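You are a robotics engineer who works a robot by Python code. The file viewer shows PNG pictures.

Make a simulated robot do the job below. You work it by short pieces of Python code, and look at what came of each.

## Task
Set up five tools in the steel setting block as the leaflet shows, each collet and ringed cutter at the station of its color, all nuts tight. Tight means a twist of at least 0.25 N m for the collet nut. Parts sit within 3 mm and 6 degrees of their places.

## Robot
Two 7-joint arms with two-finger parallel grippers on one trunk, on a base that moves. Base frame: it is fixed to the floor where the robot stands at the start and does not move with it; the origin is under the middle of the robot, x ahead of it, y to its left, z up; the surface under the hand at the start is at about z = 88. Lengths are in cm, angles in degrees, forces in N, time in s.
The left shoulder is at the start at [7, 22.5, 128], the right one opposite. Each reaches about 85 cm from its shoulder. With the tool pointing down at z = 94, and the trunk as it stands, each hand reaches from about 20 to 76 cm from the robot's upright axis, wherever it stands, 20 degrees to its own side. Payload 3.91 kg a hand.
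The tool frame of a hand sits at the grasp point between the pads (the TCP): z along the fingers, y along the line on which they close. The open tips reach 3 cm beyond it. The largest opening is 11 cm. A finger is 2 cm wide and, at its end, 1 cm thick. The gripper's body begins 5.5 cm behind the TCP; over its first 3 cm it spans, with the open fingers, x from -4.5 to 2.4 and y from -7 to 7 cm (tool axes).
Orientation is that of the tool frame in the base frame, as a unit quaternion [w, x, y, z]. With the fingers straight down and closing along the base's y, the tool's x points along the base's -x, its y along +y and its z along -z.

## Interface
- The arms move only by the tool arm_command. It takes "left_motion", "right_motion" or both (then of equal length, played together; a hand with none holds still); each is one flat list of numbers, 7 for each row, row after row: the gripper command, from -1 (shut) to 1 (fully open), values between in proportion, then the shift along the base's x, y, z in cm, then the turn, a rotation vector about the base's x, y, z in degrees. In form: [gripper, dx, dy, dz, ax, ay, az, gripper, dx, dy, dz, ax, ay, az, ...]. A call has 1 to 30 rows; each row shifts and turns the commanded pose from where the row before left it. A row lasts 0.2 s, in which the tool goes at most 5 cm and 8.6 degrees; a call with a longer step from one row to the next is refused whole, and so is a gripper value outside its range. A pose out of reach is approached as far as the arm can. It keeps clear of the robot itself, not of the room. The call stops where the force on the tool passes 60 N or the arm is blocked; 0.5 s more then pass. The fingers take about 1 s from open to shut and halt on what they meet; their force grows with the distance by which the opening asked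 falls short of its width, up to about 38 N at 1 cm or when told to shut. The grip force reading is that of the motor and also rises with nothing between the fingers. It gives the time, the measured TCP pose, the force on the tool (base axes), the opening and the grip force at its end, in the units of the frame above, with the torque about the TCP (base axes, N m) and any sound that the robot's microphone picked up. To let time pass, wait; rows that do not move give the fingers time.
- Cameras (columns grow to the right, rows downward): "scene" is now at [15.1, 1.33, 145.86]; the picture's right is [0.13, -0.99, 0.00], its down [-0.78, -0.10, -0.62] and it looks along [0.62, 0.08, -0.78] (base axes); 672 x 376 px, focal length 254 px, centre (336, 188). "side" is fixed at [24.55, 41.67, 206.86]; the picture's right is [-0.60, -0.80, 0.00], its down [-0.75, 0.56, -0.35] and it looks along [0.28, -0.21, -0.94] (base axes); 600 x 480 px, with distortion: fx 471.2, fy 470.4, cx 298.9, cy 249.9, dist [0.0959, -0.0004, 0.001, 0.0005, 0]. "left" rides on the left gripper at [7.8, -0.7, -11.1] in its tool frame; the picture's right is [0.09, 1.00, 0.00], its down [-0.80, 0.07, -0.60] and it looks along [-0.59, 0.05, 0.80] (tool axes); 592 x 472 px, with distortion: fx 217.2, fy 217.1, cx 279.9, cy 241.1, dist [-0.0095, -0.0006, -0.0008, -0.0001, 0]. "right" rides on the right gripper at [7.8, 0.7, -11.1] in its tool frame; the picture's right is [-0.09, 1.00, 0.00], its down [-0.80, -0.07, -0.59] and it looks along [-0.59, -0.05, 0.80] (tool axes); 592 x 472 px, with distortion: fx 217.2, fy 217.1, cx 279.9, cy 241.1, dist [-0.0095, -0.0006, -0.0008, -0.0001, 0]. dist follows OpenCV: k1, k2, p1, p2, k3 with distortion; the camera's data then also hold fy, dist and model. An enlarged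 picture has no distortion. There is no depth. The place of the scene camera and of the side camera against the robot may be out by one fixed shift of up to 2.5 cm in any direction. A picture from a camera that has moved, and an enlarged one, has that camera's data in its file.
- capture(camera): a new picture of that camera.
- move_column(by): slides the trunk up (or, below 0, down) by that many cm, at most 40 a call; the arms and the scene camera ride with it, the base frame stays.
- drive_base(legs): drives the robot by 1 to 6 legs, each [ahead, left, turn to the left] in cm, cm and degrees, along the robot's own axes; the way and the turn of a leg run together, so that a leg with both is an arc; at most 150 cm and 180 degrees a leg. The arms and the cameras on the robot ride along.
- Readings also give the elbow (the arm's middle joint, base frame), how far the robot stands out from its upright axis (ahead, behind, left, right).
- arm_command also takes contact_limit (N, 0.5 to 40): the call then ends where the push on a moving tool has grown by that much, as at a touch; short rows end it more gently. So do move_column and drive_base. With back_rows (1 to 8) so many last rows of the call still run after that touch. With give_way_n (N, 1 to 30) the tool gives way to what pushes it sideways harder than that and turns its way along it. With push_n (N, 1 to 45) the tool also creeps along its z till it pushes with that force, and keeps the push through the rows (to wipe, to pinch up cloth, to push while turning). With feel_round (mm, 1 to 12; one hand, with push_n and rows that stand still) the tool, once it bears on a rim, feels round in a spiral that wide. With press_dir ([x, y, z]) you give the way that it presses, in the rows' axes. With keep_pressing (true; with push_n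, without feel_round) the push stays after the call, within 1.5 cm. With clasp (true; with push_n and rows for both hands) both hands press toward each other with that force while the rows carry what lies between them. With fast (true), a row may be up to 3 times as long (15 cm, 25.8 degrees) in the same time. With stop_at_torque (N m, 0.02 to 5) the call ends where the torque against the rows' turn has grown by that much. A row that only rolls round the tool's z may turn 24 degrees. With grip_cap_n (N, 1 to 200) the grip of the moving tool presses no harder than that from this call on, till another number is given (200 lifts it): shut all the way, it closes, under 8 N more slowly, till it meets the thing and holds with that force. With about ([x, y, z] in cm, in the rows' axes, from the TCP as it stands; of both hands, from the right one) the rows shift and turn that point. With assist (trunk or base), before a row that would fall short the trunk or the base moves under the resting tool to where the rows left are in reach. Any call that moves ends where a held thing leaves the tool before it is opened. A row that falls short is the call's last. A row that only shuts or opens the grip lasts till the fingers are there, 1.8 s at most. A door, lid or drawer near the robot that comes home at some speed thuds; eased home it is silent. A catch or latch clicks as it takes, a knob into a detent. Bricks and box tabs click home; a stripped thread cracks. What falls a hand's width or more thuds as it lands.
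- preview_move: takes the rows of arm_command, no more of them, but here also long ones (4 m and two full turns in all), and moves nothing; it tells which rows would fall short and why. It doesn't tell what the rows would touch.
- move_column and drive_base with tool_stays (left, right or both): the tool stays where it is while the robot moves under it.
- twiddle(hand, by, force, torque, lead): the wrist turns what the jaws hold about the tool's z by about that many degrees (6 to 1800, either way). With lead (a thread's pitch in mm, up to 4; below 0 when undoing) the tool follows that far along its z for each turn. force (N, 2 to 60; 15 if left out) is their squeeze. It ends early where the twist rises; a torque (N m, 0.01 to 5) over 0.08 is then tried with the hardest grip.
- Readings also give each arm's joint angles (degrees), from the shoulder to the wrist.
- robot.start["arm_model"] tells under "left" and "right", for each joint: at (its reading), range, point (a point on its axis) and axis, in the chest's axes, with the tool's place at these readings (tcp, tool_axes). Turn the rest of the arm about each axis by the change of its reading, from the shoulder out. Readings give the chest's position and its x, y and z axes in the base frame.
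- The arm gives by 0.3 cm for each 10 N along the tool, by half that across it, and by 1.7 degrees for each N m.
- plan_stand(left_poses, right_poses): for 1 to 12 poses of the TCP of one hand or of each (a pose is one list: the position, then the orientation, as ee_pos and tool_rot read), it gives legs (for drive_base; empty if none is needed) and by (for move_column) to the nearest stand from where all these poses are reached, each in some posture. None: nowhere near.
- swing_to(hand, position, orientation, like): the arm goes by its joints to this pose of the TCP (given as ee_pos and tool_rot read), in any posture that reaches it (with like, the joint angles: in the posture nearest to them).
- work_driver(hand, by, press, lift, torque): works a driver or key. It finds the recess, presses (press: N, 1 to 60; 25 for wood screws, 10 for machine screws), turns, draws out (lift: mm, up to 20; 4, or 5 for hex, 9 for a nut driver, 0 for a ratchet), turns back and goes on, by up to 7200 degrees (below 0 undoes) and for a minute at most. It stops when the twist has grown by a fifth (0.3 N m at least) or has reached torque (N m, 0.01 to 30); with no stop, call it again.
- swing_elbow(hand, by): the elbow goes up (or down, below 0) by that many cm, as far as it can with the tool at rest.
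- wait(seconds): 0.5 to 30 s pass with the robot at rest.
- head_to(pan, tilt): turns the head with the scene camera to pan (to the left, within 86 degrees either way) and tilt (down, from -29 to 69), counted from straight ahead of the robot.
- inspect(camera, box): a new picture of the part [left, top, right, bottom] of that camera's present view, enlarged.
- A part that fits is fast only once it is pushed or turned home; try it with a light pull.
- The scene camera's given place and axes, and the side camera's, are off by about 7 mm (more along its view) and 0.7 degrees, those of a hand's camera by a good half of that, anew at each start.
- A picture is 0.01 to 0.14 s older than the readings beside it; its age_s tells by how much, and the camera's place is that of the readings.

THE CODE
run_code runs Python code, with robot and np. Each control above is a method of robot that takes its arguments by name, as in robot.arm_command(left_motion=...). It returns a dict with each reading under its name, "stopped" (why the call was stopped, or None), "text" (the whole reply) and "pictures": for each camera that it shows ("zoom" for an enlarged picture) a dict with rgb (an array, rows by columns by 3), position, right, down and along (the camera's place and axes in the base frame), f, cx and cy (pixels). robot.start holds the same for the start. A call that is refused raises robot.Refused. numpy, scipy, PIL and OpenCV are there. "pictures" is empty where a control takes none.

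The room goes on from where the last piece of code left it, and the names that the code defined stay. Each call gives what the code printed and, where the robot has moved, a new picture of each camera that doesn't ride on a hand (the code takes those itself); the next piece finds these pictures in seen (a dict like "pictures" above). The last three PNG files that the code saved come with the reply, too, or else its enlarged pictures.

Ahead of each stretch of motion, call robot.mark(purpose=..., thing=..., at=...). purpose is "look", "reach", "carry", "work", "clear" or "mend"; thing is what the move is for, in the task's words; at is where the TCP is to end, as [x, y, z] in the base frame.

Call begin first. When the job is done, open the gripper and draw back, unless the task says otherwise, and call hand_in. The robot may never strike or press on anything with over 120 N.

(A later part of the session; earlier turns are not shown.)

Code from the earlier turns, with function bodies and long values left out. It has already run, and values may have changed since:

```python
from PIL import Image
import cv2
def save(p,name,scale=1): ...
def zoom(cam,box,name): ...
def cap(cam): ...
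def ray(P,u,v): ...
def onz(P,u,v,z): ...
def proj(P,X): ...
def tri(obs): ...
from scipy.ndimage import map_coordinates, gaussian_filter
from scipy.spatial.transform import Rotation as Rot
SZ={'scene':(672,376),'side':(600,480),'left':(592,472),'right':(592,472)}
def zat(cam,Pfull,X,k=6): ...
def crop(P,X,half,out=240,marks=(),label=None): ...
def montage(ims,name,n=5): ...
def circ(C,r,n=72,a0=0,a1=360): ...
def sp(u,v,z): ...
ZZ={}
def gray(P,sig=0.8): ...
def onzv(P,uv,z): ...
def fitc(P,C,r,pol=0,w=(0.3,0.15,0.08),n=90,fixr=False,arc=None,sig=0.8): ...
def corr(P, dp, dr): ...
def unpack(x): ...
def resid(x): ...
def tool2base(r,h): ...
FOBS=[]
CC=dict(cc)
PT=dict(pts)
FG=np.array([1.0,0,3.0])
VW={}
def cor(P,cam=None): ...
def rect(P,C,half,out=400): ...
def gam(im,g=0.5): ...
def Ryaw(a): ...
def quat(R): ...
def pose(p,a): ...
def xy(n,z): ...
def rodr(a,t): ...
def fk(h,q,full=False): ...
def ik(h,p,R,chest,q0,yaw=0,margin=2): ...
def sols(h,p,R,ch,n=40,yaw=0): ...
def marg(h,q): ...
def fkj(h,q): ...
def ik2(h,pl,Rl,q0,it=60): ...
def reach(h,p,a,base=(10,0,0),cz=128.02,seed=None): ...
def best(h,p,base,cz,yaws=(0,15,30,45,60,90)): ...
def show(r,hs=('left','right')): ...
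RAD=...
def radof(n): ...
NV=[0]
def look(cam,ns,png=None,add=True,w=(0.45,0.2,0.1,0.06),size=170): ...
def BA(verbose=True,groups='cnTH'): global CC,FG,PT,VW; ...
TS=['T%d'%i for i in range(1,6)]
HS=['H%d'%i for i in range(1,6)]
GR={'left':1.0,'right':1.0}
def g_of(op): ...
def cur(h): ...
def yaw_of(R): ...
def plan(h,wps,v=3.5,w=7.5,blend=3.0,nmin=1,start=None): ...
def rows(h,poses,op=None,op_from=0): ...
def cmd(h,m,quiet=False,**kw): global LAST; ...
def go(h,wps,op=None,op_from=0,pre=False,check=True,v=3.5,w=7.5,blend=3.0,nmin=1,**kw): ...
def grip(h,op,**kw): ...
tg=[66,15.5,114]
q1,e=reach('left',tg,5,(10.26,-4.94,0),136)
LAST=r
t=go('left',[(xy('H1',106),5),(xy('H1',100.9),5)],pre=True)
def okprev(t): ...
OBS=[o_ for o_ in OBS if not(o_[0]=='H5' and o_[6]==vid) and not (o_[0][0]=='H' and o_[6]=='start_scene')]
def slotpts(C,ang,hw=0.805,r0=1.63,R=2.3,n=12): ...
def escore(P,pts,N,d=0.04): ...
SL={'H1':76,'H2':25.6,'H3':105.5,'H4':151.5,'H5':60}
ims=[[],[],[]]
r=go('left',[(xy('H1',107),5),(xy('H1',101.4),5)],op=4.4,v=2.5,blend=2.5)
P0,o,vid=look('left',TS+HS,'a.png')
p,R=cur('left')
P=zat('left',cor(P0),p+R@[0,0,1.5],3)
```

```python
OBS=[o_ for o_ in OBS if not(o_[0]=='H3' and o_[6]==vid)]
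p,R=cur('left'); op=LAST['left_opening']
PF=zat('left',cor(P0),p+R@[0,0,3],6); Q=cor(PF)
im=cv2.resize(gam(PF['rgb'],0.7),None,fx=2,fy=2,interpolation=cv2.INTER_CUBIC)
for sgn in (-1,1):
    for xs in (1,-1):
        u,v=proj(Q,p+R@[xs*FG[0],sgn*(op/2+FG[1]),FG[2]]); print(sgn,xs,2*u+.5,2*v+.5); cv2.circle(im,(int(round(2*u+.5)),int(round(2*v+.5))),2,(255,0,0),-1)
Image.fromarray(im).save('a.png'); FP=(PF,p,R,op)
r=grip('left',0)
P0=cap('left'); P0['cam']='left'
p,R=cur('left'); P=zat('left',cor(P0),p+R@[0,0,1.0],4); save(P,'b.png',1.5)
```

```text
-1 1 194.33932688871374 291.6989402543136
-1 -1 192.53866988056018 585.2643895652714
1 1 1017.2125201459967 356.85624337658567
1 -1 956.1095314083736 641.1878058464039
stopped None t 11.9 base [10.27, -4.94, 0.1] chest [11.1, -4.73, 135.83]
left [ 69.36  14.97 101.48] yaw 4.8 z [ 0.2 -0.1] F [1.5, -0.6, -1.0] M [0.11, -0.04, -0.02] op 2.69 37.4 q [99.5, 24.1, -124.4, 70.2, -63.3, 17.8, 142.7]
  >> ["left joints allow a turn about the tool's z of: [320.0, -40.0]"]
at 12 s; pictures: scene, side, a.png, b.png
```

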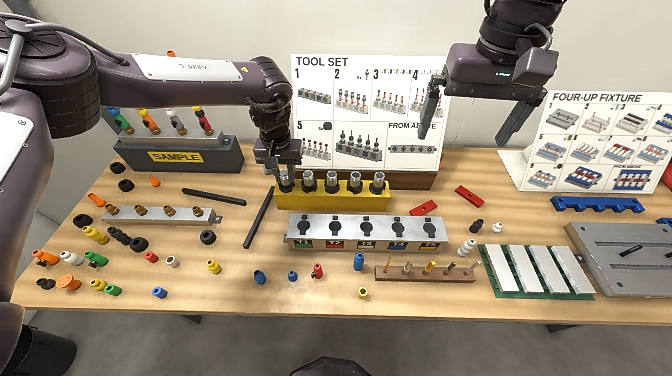

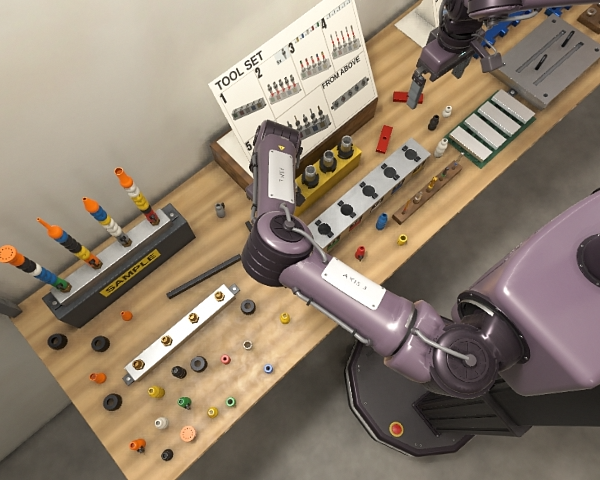

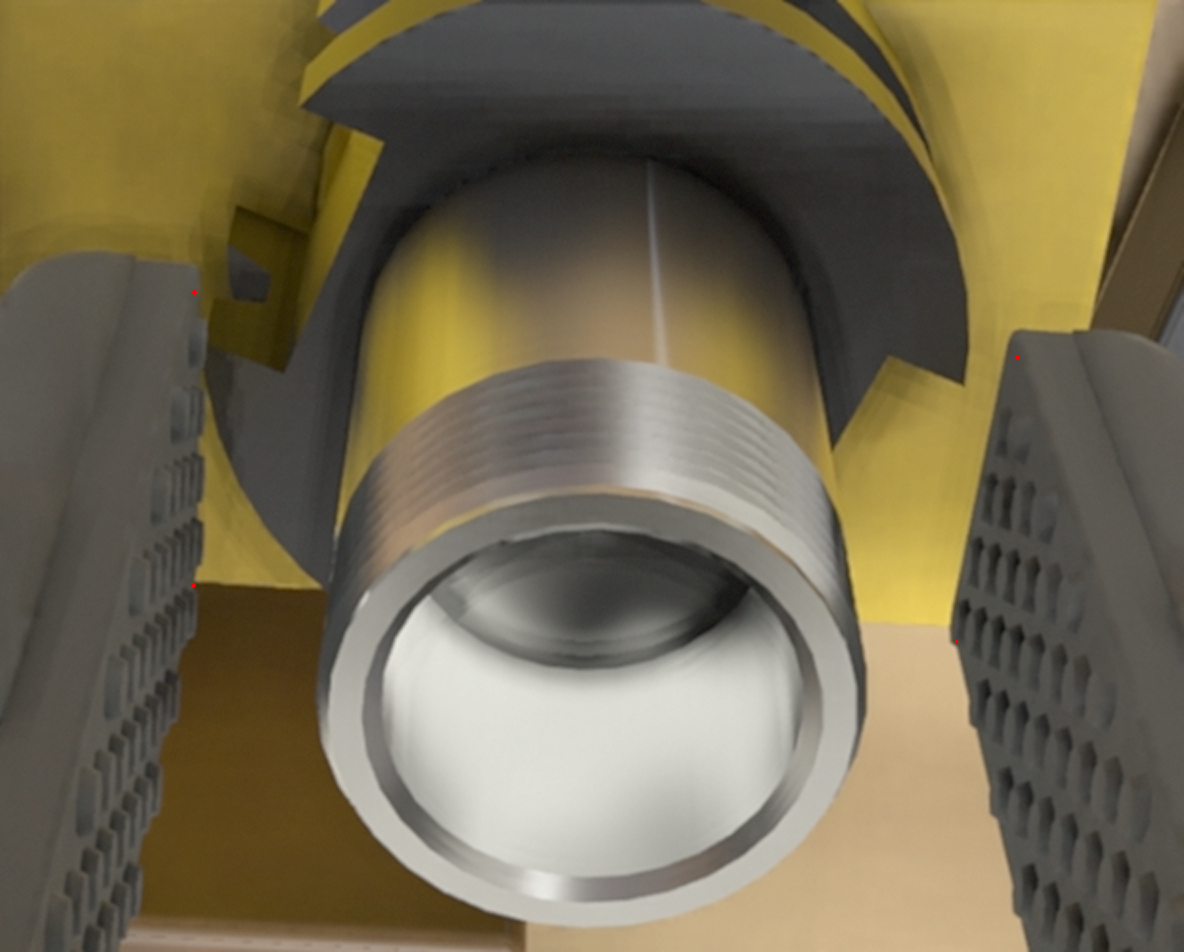

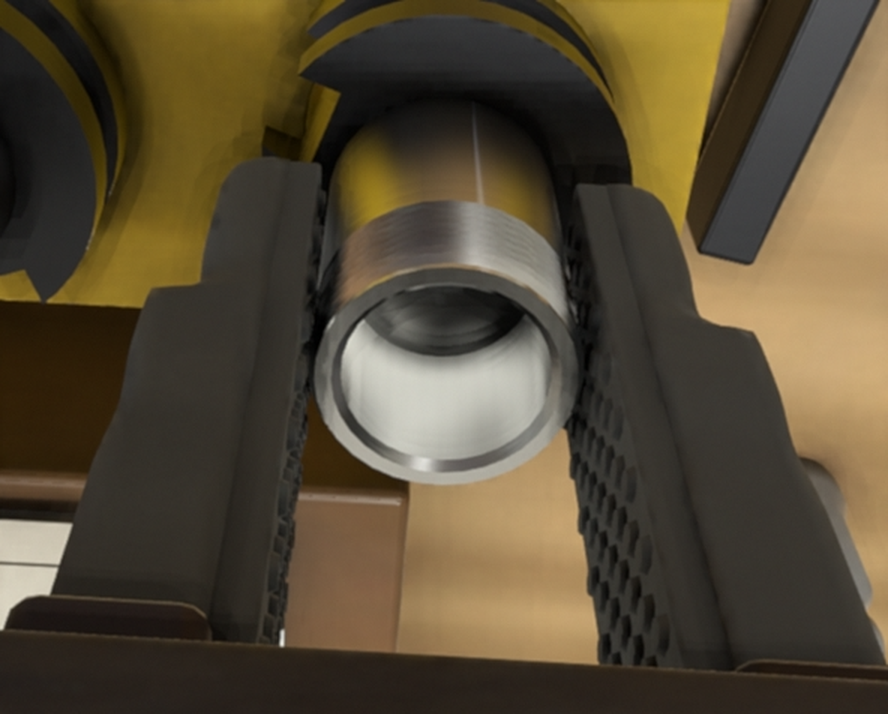

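```python
PF,p_,R_,op_=FP
for sgn,xs,u,v in ((-1,1,198,264),(1,1,1012,332),(1,-1,952,640)):
    FOBS.append(('left',PF,(u-.5)/2,(v-.5)/2,p_,R_,op_,sgn,xs))
so=BA(False); print(CC['left'],FG,PT['H1'],PT['T1'])
def held(h,r0,zt,pol=1,k=5,png=None,w=(0.4,0.2,0.1,0.05),x0=(0,0)):
    """centre of a level circle on the held part, at tool-z zt, in the tool frame"""
    P0=cap(h); P0['cam']=h; p,R=cur(h); X=p+R@[x0[0],x0[1],zt]
    P=cor(zat(h,cor(P0),X,k))
    C,r,e,E=fitc(P,X,r0,pol,w=w[:2],fixr=True); C,r,e,E=fitc(P,C,r0,pol,w=w[2:])
    t=R.T@(C-p); print('held',t,'r %.3f e %.3f'%(r,e))
    if png: Image.fromarray(crop(P,C,min(230,(r0+.8)*P['f']/13),460,[(proj(P,circ(C,r,48)),(255,0,0))])).save(png)
    return t,r
p,R=cur('left')
off,rr=held('left',1.115,p[2]-PT['H1'][2],x0=(0.3,0))
BLK=float(np.degrees(np.arctan2(PT['T5'][0]-PT['T1'][0],PT['T1'][1]-PT['T5'][1]))); print(BLK)
def tcp_for(X,off,a,z):
    q=np.array([X[0],X[1],0])-Ryaw(a)@[off[0],off[1],0]; q[2]=z; return q
ya=yaw_of(R)+BLK-SL['H1']; ZG=p[2]
robot.mark(purpose='carry',thing='tool holder to station T1',at=[float(x) for x in tcp_for(PT['T1'],off,ya,ZG)])
r=go('left',[(p+[0,0,9.8],yaw_of(R)),(tcp_for(PT['T1'],off,ya,ZG+9.5),ya)],blend=1.8,v=3)
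P0,o,vid=look('left',TS+HS[1:],'a.png'); save(P0,'b.png',1.5)
held('left',1.115,off[2],x0=off)
p,R=cur('left'); Ps=zat('scene',cor(cap('scene'),'scene'),p-[0,0,8],5); save(Ps,'c.png',1.4)
```

```text
[-0.24 -0.08  0.98 -0.06 -0.    0.15] [0.97 0.11 2.99] [ 69.09  14.98 101.41] [57.26  7.74 95.55]
held [0.32 0.   0.07] r 1.107 e 0.004
5.72464938009049
stopped None t 15.2 base [10.27, -4.94, 0.1] chest [11.14, -4.72, 135.79]
left [ 57.14   7.47 111.02] yaw -64.8 z [-0.2 -0. ] F [0.0, 0.6, -7.0] M [-0.01, -0.05, -0.01] op 2.69 38.0 q [117.0, 28.7, -120.8, 105.7, -67.1, 18.0, 99.3]
  >> ["left joints allow a turn about the tool's z of: [280.0, -80.0]"]
left T1 d [-0.11  0.11] r 1.680 e 0.004 inl 0.68 
left T2 d [-0.11  0.08] r 1.639 e 0.037 inl 0.19 REJ
left T3 d [-0.23 -0.04] r 1.640 e 0.030 inl 0.49 REJ
left T4 d [ 0.01 -0.03] r 1.644 e 0.034 inl 0.37 REJ
left T5 d [-0.06 -0.01] r 1.682 e 0.029 inl 0.32 REJ
left H2 d [-0.11  0.07] r 1.113 e 0.003 inl 0.93 
left H3 d [-0.12  0.08] r 1.112 e 0.004 inl 0.53 
left H4 d [ 0.35 -0.25] r 1.145 e 0.029 inl 0.51 
left H5 d [ 0.21 -0.38] r 1.114 e 0.030 inl 0.37 REJ
held [ 0.2  -0.06  0.07] r 1.101 e 0.007
at 15 s; pictures: scene, side, a.png, b.png, c.png
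```

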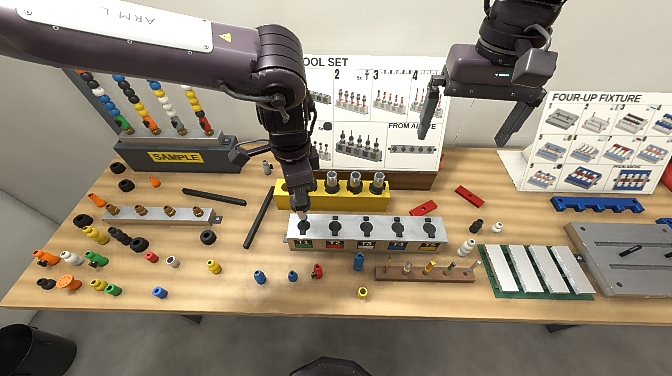

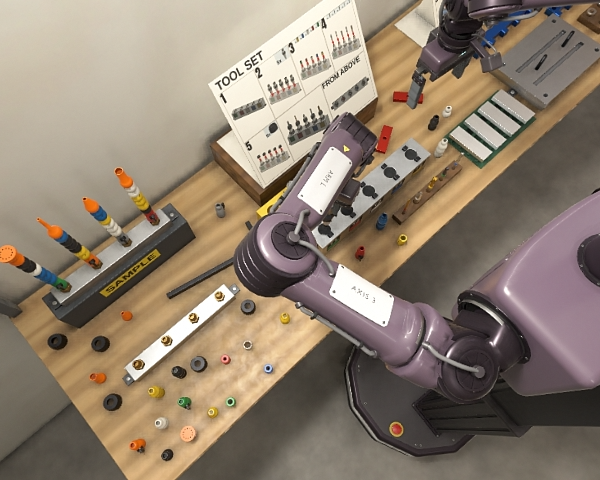

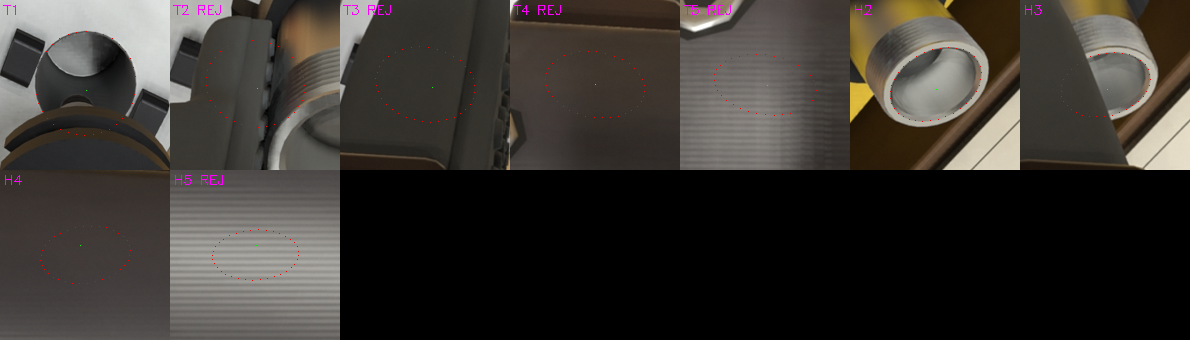

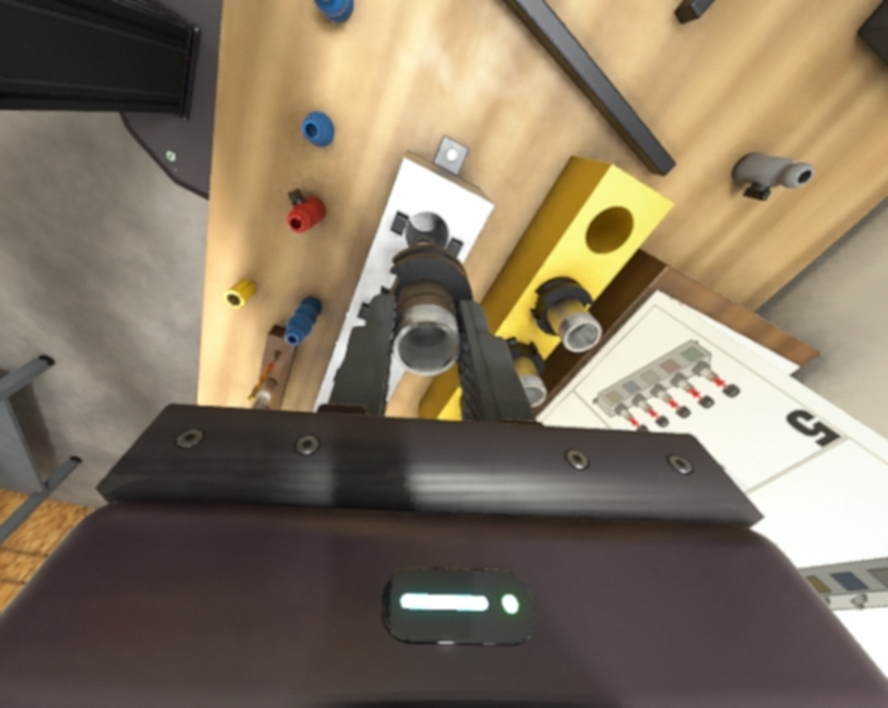

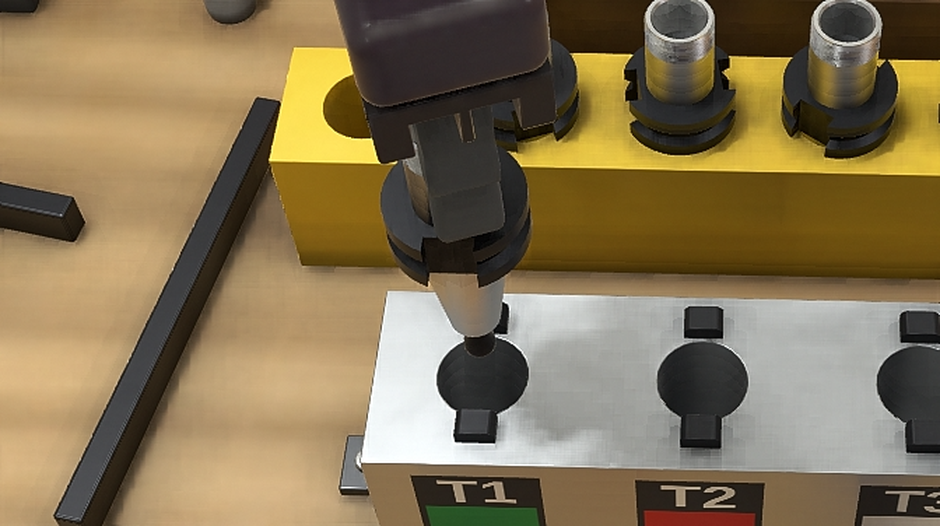

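```python
OBS=[o_ for o_ in OBS if not(o_[0] in('H4',) and o_[6]==vid)]
def occluded(cam,P,X,r0):
    if cam not in('left','right'): return False
    u,v=proj(P,X)
    lim=(268+(u-100)*0.055) if cam=='left' else (268-(u-430)*0.055)
    return v>lim-4
_src=None
def look(cam,ns,png=None,add=True,w=(0.45,0.2,0.1,0.06),size=170,quiet=False):
    P0=cap(cam); P0['cam']=cam; NV[0]+=1; vid='%s%d'%(cam,NV[0]); ims=[]; out={}
    W,H=SZ[cam]
    for n in ns:
        Q=cor(P0); X=PT[n]; dep=(X-Q['position'])@Q['along']
        if dep<2: continue
        u,v=proj(Q,X); r0,pol=radof(n)
        if not(8<u<W-8 and 8<v<H-8) or occluded(cam,Q,X,r0): continue
        k=min(6,H/(2.0*(r0+0.6)*1.6*P0['f']/dep))
        P=zat(cam,Q,X,k); Pc=cor(P)
        try:
            C,r,e,E=fitc(Pc,X,r0,pol,w=[min(x,r0*0.5) for x in w[:2]],fixr=True)
            C,r,e,E=fitc(Pc,C,r0,pol,w=w[2:])
        except Exception as ex: continue
        inl=(np.abs(np.linalg.norm(E[:,:2]-C[:2],axis=1)-r)<0.025).sum()/90
        good=abs(r-r0)<0.035 and inl>0.55 and e<(0.012 if cam in('left','right') else 0.02)
        out[n]=(P,*proj(Pc,C),good,C,r)
        if good and add: OBS.append((n,cam,P,*proj(Pc,C),0.7*max(1,P['f']/dep/60),vid))
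        if not quiet: print(cam,n,'d',(C-X)[:2],'r %.3f e %.3f inl %.2f'%(r,e,inl),'' if good else 'REJ')
        ims.append(crop(Pc,C,(r0+0.7)*P['f']/dep*1.2,size,[(proj(Pc,circ(C,r,36)),(255,0,0)),(proj(Pc,X),(0,255,0))],label=n+('' if good else ' REJ')))
    if png and ims: montage(ims,png,min(7,len(ims)))
    return P0,out,vid
so=BA(False); print(CC['left'],FG,PT['T1'],VW[vid])
off,rr=held('left',1.107,0.15,x0=off)
p,R=cur('left'); T=onz(cor(o['T1'][0]),o['T1'][1],o['T1'][2],PT['T1'][2]); print('T1 seen',T)
tg=tcp_for(T,off,ya,ZG+1.6); print(tg,p)
r=go('left',[(tg+[0,0,4],ya),(tg,ya)],v=2.2)
p,R=cur('left'); Ps=zat('scene',cor(cap('scene'),'scene'),p-[0,0,5],6); save(Ps,'c.png',1.4)
P0=cap('left'); P0['cam']='left'; P=zat('left',cor(P0),p+R@[0,0,4],3.5); save(P,'b.png',1.5)
```

```text
[-0.24 -0.08  0.99 -0.09 -0.    0.16] [0.97 0.11 2.99] [57.25  7.76 95.54] [ 0.03  0.06  0.05 -0.06  0.03 -0.03]
held [ 0.34 -0.    0.15] r 1.142 e 0.013
T1 seen [57.16  7.84 95.54]
[ 57.3    7.53 103.08] [ 57.14   7.47 111.02]
stopped None t 16.8 base [10.27, -4.94, 0.1] chest [11.07, -4.68, 136.23]
left [ 57.15   7.52 103.04] yaw -64.9 z [ 0.1 -0.1] F [-0.2, 0.3, -6.5] M [0.0, -0.02, -0.02] op 2.69 37.7 q [107.3, 26.2, -125.4, 101.9, -59.8, 9.3, 98.5]
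  >> ["left joints allow a turn about the tool's z of: [280.0, -80.0]"]
at 17 s; pictures: scene, side, c.png, b.png
```

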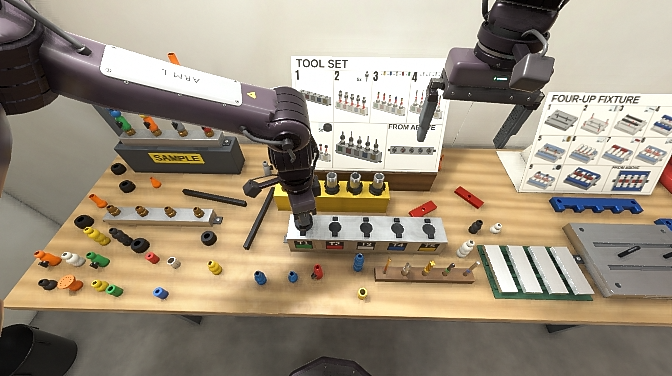

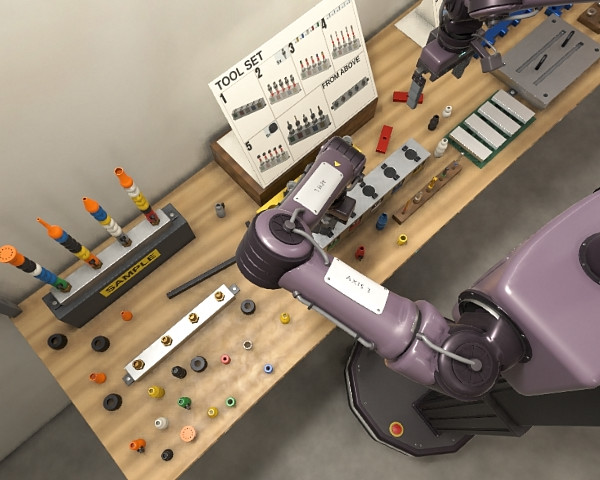

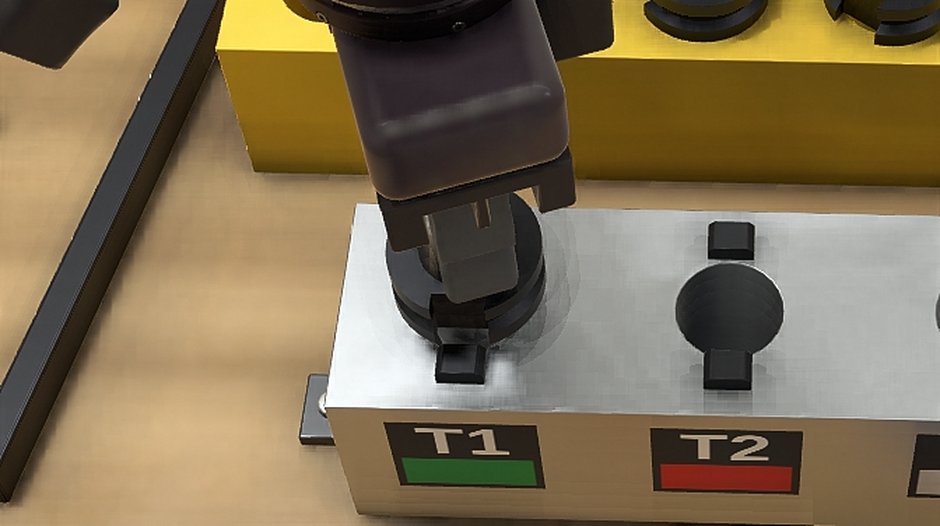

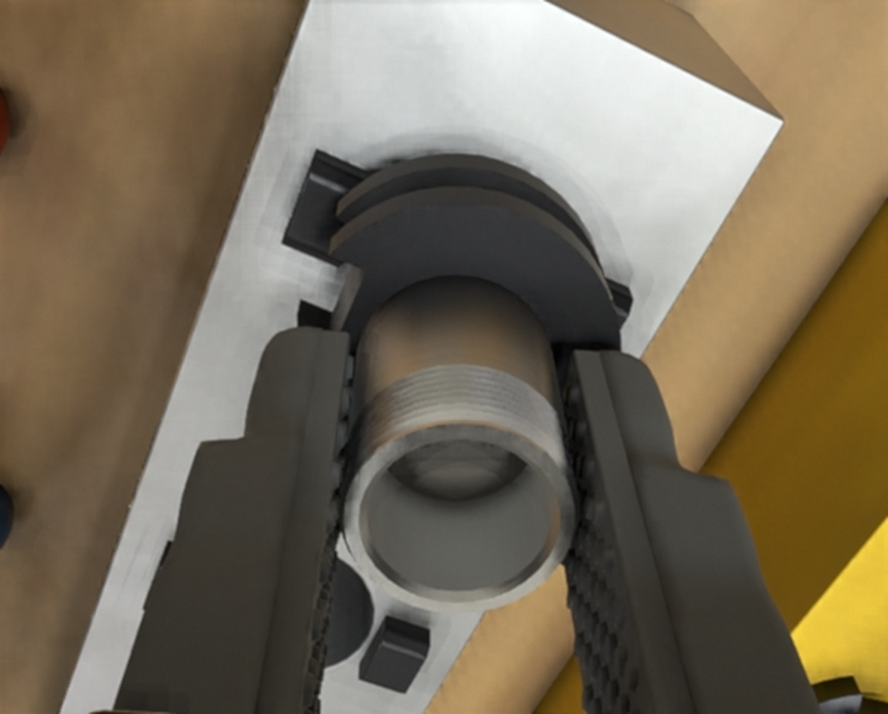

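```python
tg=tcp_for(PT['T1'],(0.32,0),ya,ZG-0.6); print(tg)
r=go('left',[(tg,ya)],v=0.3,contact_limit=12)
p,R=cur('left'); Ps=zat('scene',cor(cap('scene'),'scene'),p-[0,0,5],6); save(Ps,'c.png',1.4)
```

```text
[ 57.38   7.47 100.88]
stopped stopped in row 9 (left hand): the force on the tool changed by as much as was asked; the commanded pose now lies on the row's line, as far along as the tool got t 19.3 base [10.26, -4.94, 0.1] chest [10.87, -4.76, 136.38]
left [ 57.34   7.63 101.44] yaw -64.9 z [-0.1  0.1] F [-1.5, 3.0, -3.4] M [0.07, 0.1, -0.01] op 2.69 38.3 q [105.0, 25.4, -125.9, 99.8, -59.2, 8.5, 97.5]
  >> ["left joints allow a turn about the tool's z of: [280.0, -80.0]", "stopped in row 9 (left hand): the force on the tool changed by as much as was asked; the commanded pose now lies on the row's line, as far along as the tool got"]
at 19 s; pictures: scene, side, c.png
```

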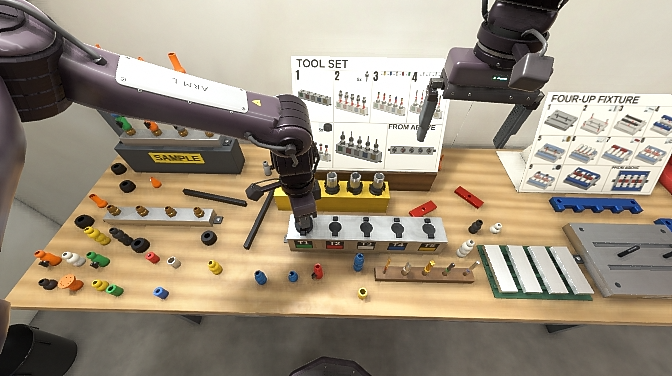

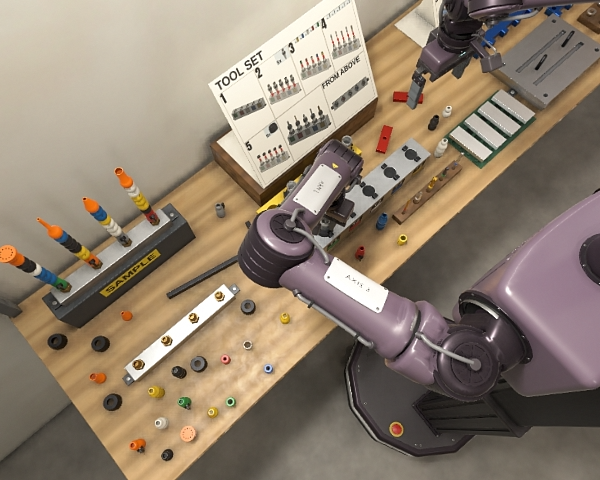

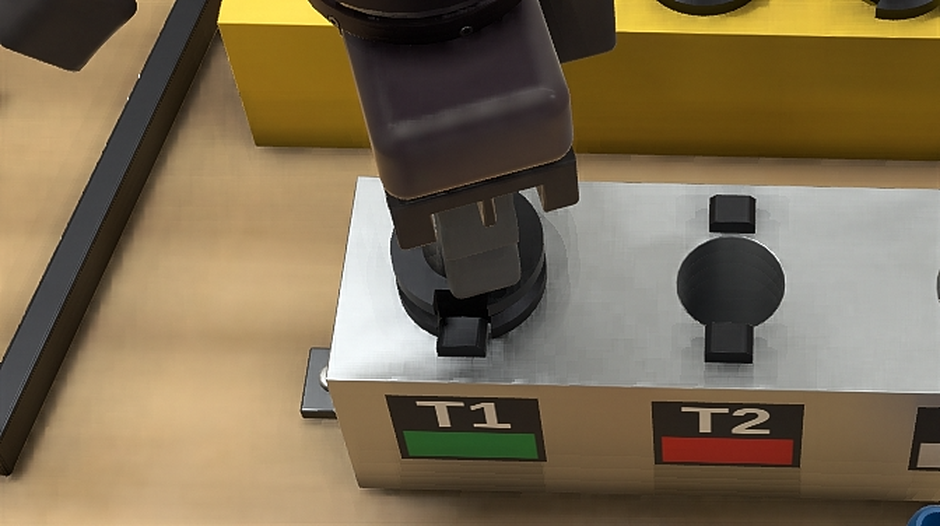

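```python
p,R=cur('left')
robot.mark(purpose='clear',thing='tool holder at T1',at=[float(x) for x in p+[0,0,6]])
r=grip('left',4.4,quiet=True)
PT['S1']=np.array([*PT['T1'][:2],PT['H1'][2]]); RAD['S']=RAD['H']
P0,o,vid=look('left',['S1','T2'],'a.png')
robot.mark(purpose='reach',thing='second tool holder',at=[float(x) for x in xy('H2',101.4)])
r=go('left',[(p+[0,0,6.5],yaw_of(R)),(xy('H2',108),0),(xy('H2',101.4),0)],v=3,blend=2.2)
P0,o,vid=look('left',HS[1:4],'b.png')
so=BA(False,'cnTHS'); print(CC['left'],PT['H2'],PT['S1'],PT['T1'])
p,R=cur('left'); print(R.T@(o['H2'][4]-p))
```

```text
>> ["left joints allow a turn about the tool's z of: [280.0, -80.0]"]
left S1 d [0.03 0.01] r 1.116 e 0.004 inl 0.66 
left T2 d [ 0.02 -0.02] r 1.670 e 0.005 inl 0.61 
stopped None t 24.3 base [10.27, -4.94, 0.1] chest [11.01, -4.67, 136.36]
left [ 69.73   8.49 101.34] yaw 0.1 z [0.1 0.1] F [-0.5, -1.1, -1.0] M [0.02, -0.05, 0.01] op 4.4 0.1 q [94.8, 15.6, -118.4, 63.3, -67.1, 15.8, 139.9]
  >> ["left joints allow a turn about the tool's z of: [330.0, -40.0]"]
left H2 d [ 0.02 -0.03] r 1.113 e 0.007 inl 0.86 
left H3 d [ 0.03 -0.08] r 1.122 e 0.002 inl 0.90 
left H4 d [ 0.05 -0.13] r 1.123 e 0.003 inl 0.71 
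[-0.24 -0.09  0.99 -0.11 -0.01  0.17] [ 69.71   8.62 101.44] [ 57.1    8.03 101.87] [57.25  7.75 95.55]
[-0.    0.1  -0.08]
at 24 s; pictures: scene, side, a.png, b.png
```

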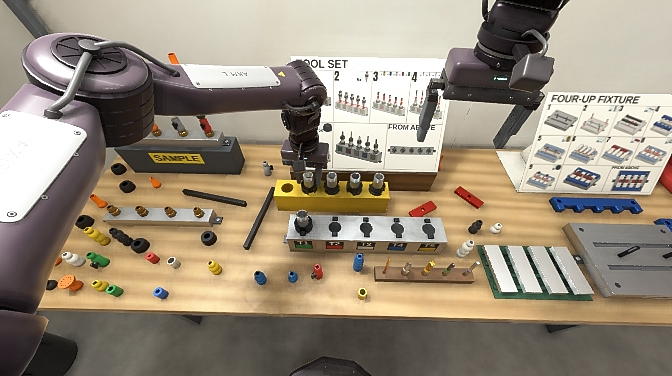

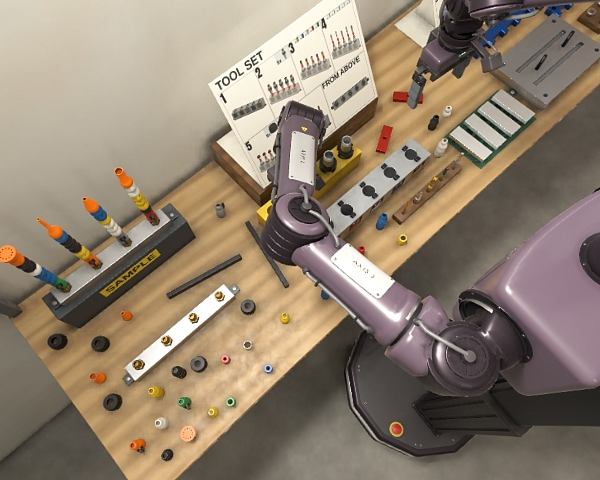

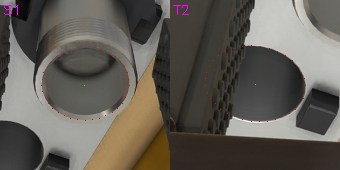

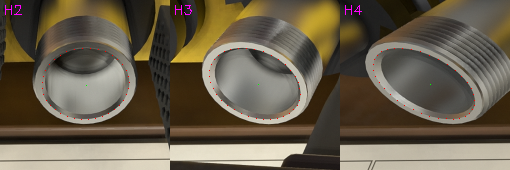

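```python
_=look('scene',['S1']+TS[1:]); _=look('side',['S1']+TS[1:])
so=BA(False,'cnTHS'); print(PT['S1'],PT['T1'])
def place_holder(h,n,T,offx):
    r=grip(h,0)
    assert 2.4<r[h+'_opening']<2.9
    p,R=cur(h); ZG=p[2]; y0=yaw_of(R)
    d=(BLK-SL[n]+90)%180-90
    if h=='left' and d>30: d-=180
    ya=y0+d; off=(offx,0)
    tg=tcp_for(PT[T],off,ya,ZG)
    robot.mark(purpose='carry',thing='tool holder to station '+T,at=[float(x) for x in tg])
    r=go(h,[(p+[0,0,10],y0),(tg+[0,0,10],ya),(tg+[0,0,1.8],ya)],blend=1.8,v=2.8)
    if np.linalg.norm(np.array(r[h+'_force'])-[0,0,-6.7])>6: raise RuntimeError('force')
    r=go(h,[(tg+[0,0,-0.6],ya)],v=0.3,contact_limit=12,check=False)
    p,R=cur(h); print('seat height vs pick',p[2]-ZG)
    Ps=zat('scene',cor(cap('scene'),'scene'),p-[0,0,5],6); save(Ps,'c.png',1.2)
p,R=cur('left')
place_holder('left','H2','T2',(R.T@(o['H2'][4]-p))[0])
```

```text
scene S1 d [-0.14 -0.4 ] r 1.100 e 0.007 inl 0.71 
scene T2 d [-0.02  0.02] r 1.665 e 0.007 inl 0.73 
scene T3 d [-0.01  0.03] r 1.664 e 0.007 inl 0.81 
scene T4 d [-0.02  0.01] r 1.662 e 0.010 inl 0.77 
scene T5 d [-0.01  0.02] r 1.661 e 0.010 inl 0.73 
side S1 d [-0.01 -0.13] r 1.129 e 0.030 inl 0.22 REJ
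side T2 d [ 0.01 -0.  ] r 1.664 e 0.007 inl 0.82 
side T3 d [-0.    0.01] r 1.665 e 0.007 inl 0.83 
side T4 d [-0.   -0.01] r 1.666 e 0.008 inl 0.81 
side T5 d [ 0. -0.] r 1.665 e 0.009 inl 0.77 
[ 57.29   7.73 101.33] [57.25  7.75 95.55]
stopped None t 25.3 base [10.26, -4.94, 0.1] chest [10.96, -4.67, 136.36]
left [ 69.76   8.5  101.38] yaw -0.0 z [0.  0.1] F [-1.9, 0.7, -0.2] M [0.08, -0.03, -0.02] op 2.63 38.2 q [94.8, 15.4, -118.5, 62.9, -67.2, 16.0, 139.7]
  >> ["left joints allow a turn about the tool's z of: [330.0, -40.0]"]
stopped None t 28.4 base [10.27, -4.94, 0.1] chest [11.01, -4.77, 136.28]
left [ 57.99  -0.06 103.24] yaw -20.1 z [-0.1  0. ] F [-0.5, 0.4, -6.3] M [-0.01, 0.01, -0.04] op 2.63 37.5 q [101.3, 15.2, -117.0, 92.5, -65.6, 9.7, 146.6]
  >> ["left joints allow a turn about the tool's z of: [330.0, -30.0]"]
stopped stopped in row 10 (left hand): the force on the tool changed by as much as was asked; the commanded pose now lies on the row's line, as far along as the tool got t 31.0 base [10.26, -4.94, 0.1] chest [11.03, -4.89, 136.13]
left [ 58.06  -0.18 101.38] yaw -20.9 z [-0.1  0.1] F [-0.3, 2.0, -3.7] M [0.03, 0.05, -0.02] op 2.63 38.1 q [99.1, 14.3, -117.7, 90.7, -64.5, 8.2, 145.4]
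  >> ["left joints allow a turn about the tool's z of: [330.0, -30.0]", "stopped in row 10 (left hand): the force on the tool changed by as much as was asked; the commanded pose now lies on the row's line, as far along as the tool got"]
seat height vs pick 0.0
at 31 s; pictures: scene, side, c.png
```

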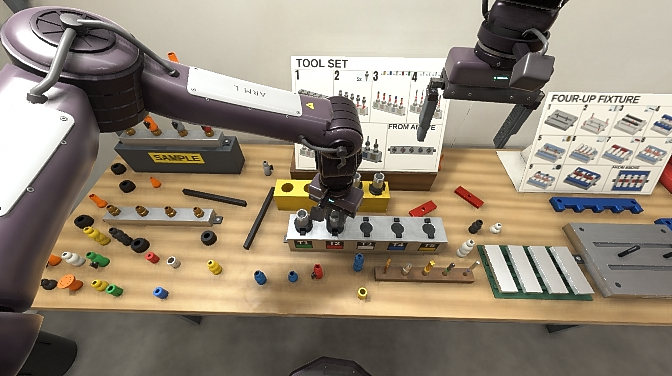

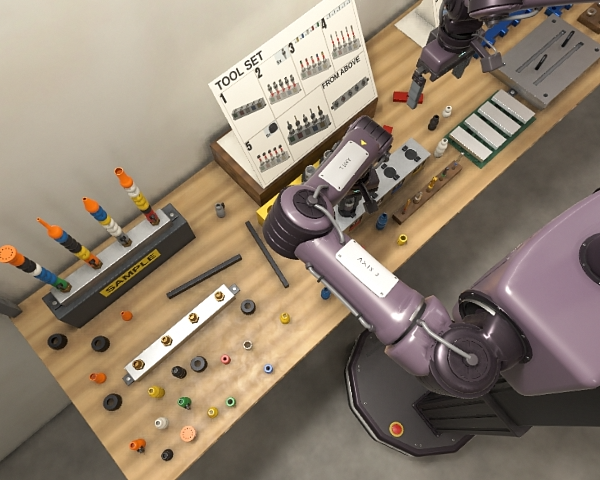

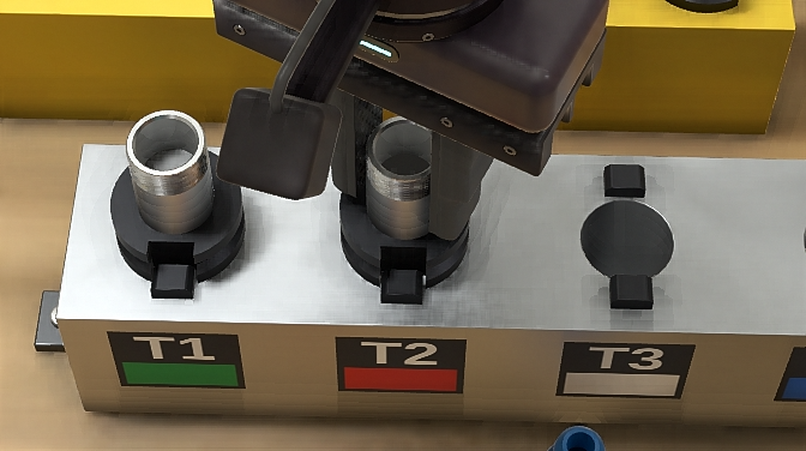

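```python
def release_holder(h,T):
    p,R=cur(h)
    robot.mark(purpose='clear',thing='tool holder at '+T,at=[float(x) for x in p+[0,0,6]])
    r=grip(h,4.4,quiet=True)
    PT['S'+T[1]]=np.array([*PT[T][:2],PT['S1'][2]])
release_holder('left','T2')
P0,o,vid=look('left',['S1','S2','T3'],'a.png')
p,R=cur('left')
robot.mark(purpose='reach',thing='third tool holder',at=[float(x) for x in xy('H3',101.4)])
r=go('left',[(p+[0,0,6.5],yaw_of(R)),(xy('H3',108),0),(xy('H3',101.4),0)],v=3,blend=2.2)
P0,o,vid=look('left',HS[2:],'b.png')
p,R=cur('left'); print(R.T@(o['H3'][4]-p))
_=look('scene',['S1','S2']+TS[2:]); _=look('side',['S1','S2']+TS[2:])
so=BA(False,'cnTHS'); print(CC['left'],PT['H3'],PT['S1'],PT['T1'],PT['S2'],PT['T2'])
```

```text
>> ["left joints allow a turn about the tool's z of: [330.0, -30.0]"]
left S1 d [0.   0.05] r 1.119 e 0.002 inl 0.96 
left S2 d [ 0.08 -0.02] r 1.109 e 0.007 inl 0.87 
left T3 d [0.05 0.02] r 1.668 e 0.005 inl 0.66 
stopped None t 34.4 base [10.26, -4.94, 0.1] chest [10.9, -4.82, 136.46]
left [ 70.35   2.28 101.35] yaw 0.1 z [0.5 0.1] F [-0.1, -0.5, 0.3] M [0.03, 0.0, 0.0] op 4.36 0.1 q [94.0, 4.5, -120.4, 55.0, -66.4, 19.5, 143.9]
  >> ["left joints allow a turn about the tool's z of: [330.0, -40.0]"]
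left H3 d [ 0.06 -0.1 ] r 1.120 e 0.004 inl 0.89 
left H4 d [ 0.06 -0.15] r 1.122 e 0.002 inl 0.90 
left H5 d [-0.02  0.05] r 1.133 e 0.012 inl 0.53 REJ
[-0.06 -0.13 -0.09]
scene S1 d [ 0.01 -0.  ] r 1.116 e 0.006 inl 1.00 
scene S2 d [-0.1   0.05] r 1.141 e 0.017 inl 0.47 REJ
scene T3 d [-0.    0.01] r 1.663 e 0.007 inl 0.79 
scene T4 d [-0.    0.01] r 1.662 e 0.009 inl 0.77 
scene T5 d [-0.  0.] r 1.663 e 0.011 inl 0.77 
side S1 d [ 0.48 -0.47] r 1.171 e 0.023 inl 0.28 REJ
side S2 d [-0.29 -0.63] r 1.127 e 0.028 inl 0.21 REJ
side T3 d [-0.    0.01] r 1.665 e 0.007 inl 0.86 
side T4 d [-0.   -0.01] r 1.665 e 0.007 inl 0.80 
side T5 d [ 0. -0.] r 1.665 e 0.008 inl 0.78 
[-0.24 -0.09  1.   -0.11 -0.02  0.19] [ 70.36   2.23 101.44] [ 57.29   7.73 101.34] [57.26  7.75 95.57] [ 58.11  -0.27 101.34] [58.05 -0.22 95.58]
at 34 s; pictures: scene, side, a.png, b.png
```

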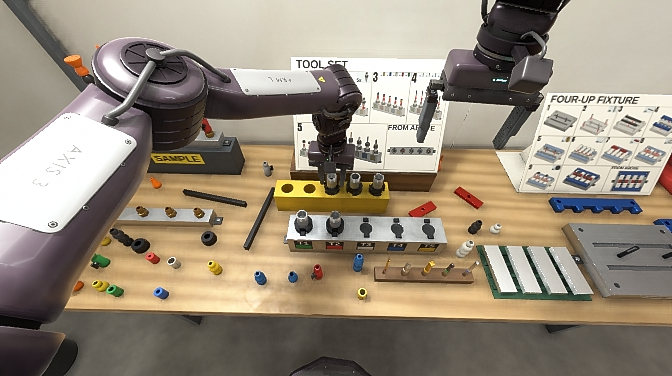

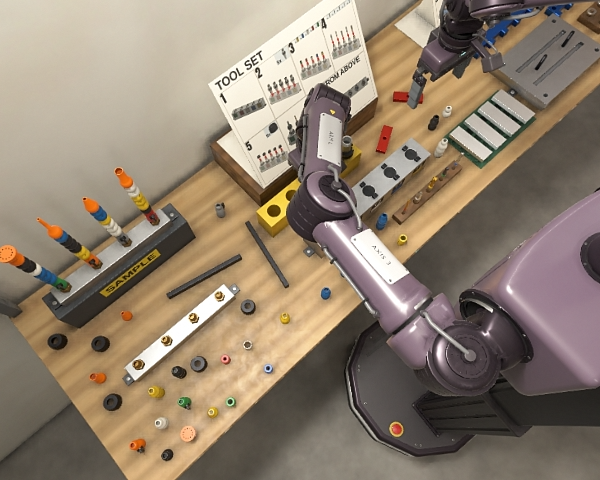

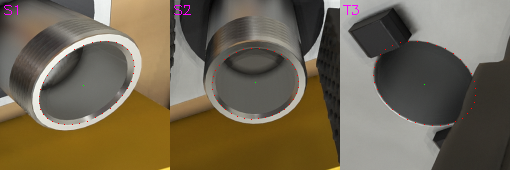

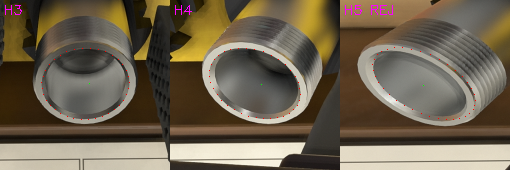

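```python
def go2(L,Rr,check=True,**kw):
    """L,Rr: dict(wps=..,op=..,op_from=..,v=..,blend=..,delay=rows)"""
    global LAST
    ms={}
    for h,d in (('left',L),('right',Rr)):
        m=rows(h,plan(h,d['wps'],d.get('v',3.5),d.get('w',7.5),d.get('blend',3.0),d.get('nmin',1)),d.get('op'),d.get('op_from',0))
        ms[h]=[GR[h],0,0,0,0,0,0]*d.get('delay',0)+m
    n=max(len(m) for m in ms.values())
    for h in ms: ms[h]=[float(x) for x in ms[h]+[ms[h][-7],0,0,0,0,0,0]*((n-len(ms[h]))//7)]
    if check:
        t=robot.preview_move(left_motion=ms['left'],right_motion=ms['right'])
        if t['text'].count('every row is in reach')<1 or 'short' in t['text']: print('PREVIEW',t['text']); raise RuntimeError('short')
    r=robot.arm_command(left_motion=ms['left'],right_motion=ms['right'],**kw); LAST=r
    for h in ms: GR[h]=ms[h][-7]
    show(r); return r
h='left'; offx=-0.06
r=grip(h,0); assert 2.4<r[h+'_opening']<2.9
p,R=cur(h); ZG=p[2]; y0=yaw_of(R); ya=y0+BLK-SL['H3']
tg=tcp_for(PT['T3'],(offx,0),ya,ZG)
robot.mark(purpose='carry',thing='tool holder to station T3',at=[float(x) for x in tg])
r=go2(dict(wps=[(p+[0,0,10],y0),(tg+[0,0,10],ya),(tg+[0,0,1.8],ya)],blend=1.8,v=2.8),dict(wps=[([63,-30,120],55)],op=4.4,v=2.5,w=6))
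assert np.linalg.norm(np.array(r[h+'_force'])-[0,0,-6.7])<6
r=go(h,[(tg+[0,0,-0.6],ya)],v=0.3,contact_limit=12,check=False)
p,R=cur(h); print('seat height vs pick',p[2]-ZG)
Ps=zat('scene',cor(cap('scene'),'scene'),p-[0,0,5],6); save(Ps,'c.png',1.2)
P0,o,vid=look('right',TS[3:]+HS[3:]+['S1','S2','c_yellow'],'a.png'); save(P0,'b.png',1.5)
```

```text
stopped None t 35.4 base [10.27, -4.94, 0.1] chest [10.93, -4.79, 136.46]
left [ 70.41   2.05 101.29] yaw 0.1 z [0.2 0. ] F [0.4, 0.7, -0.2] M [-0.04, 0.02, -0.04] op 2.67 37.9 q [94.0, 4.5, -120.4, 55.0, -66.5, 19.5, 143.8]
  >> ["left joints allow a turn about the tool's z of: [330.0, -40.0]"]
stopped None t 40.5 base [10.27, -4.94, 0.1] chest [11.08, -4.9, 136.23]
left [ 58.87  -7.96 103.21] yaw -99.5 z [-0.  -0.2] F [0.2, 0.2, -6.6] M [-0.04, -0.02, -0.02] op 2.67 37.9 q [107.5, -2.4, -126.6, 83.2, -54.4, 21.2, 77.3]
right [ 62.68 -29.95 120.  ] yaw 54.9 z [0.2 0.2] F [0.1, -0.3, -0.1] M [-0.01, 0.02, -0.01] op 4.43 0.0 q [134.1, 35.5, -136.2, 94.9, -69.5, 32.7, 86.2]
stopped stopped in row 10 (left hand): the force on the tool changed by as much as was asked; the commanded pose now lies on the row's line, as far along as the tool got t 43.1 base [10.27, -4.94, 0.1] chest [11.07, -4.86, 136.3]
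left [ 58.78  -8.16 101.28] yaw -99.5 z [-0.  -0.2] F [0.2, -1.9, -3.9] M [-0.07, 0.03, -0.04] op 2.67 38.4 q [105.5, -3.7, -128.4, 81.6, -52.4, 20.4, 77.5]
  >> ["left joints allow a turn about the tool's z of: [260.0, -110.0]", "stopped in row 10 (left hand): the force on the tool changed by as much as was asked; the commanded pose now lies on the row's line, as far along as the tool got"]
seat height vs pick -0.010000000000005116
right T4 d [-0.05 -0.02] r 1.670 e 0.008 inl 0.73 
right T5 d [-0.04 -0.02] r 1.679 e 0.005 inl 0.98 
right H5 d [-0.08 -0.11] r 1.107 e 0.007 inl 0.41 REJ
right S2 d [ 0.14 -0.22] r 1.103 e 0.031 inl 0.28 REJ
right c_yellow d [-0.09 -0.01] r 0.703 e 0.005 inl 0.93
at 43 s; pictures: scene, side, c.png, a.png, b.png
```

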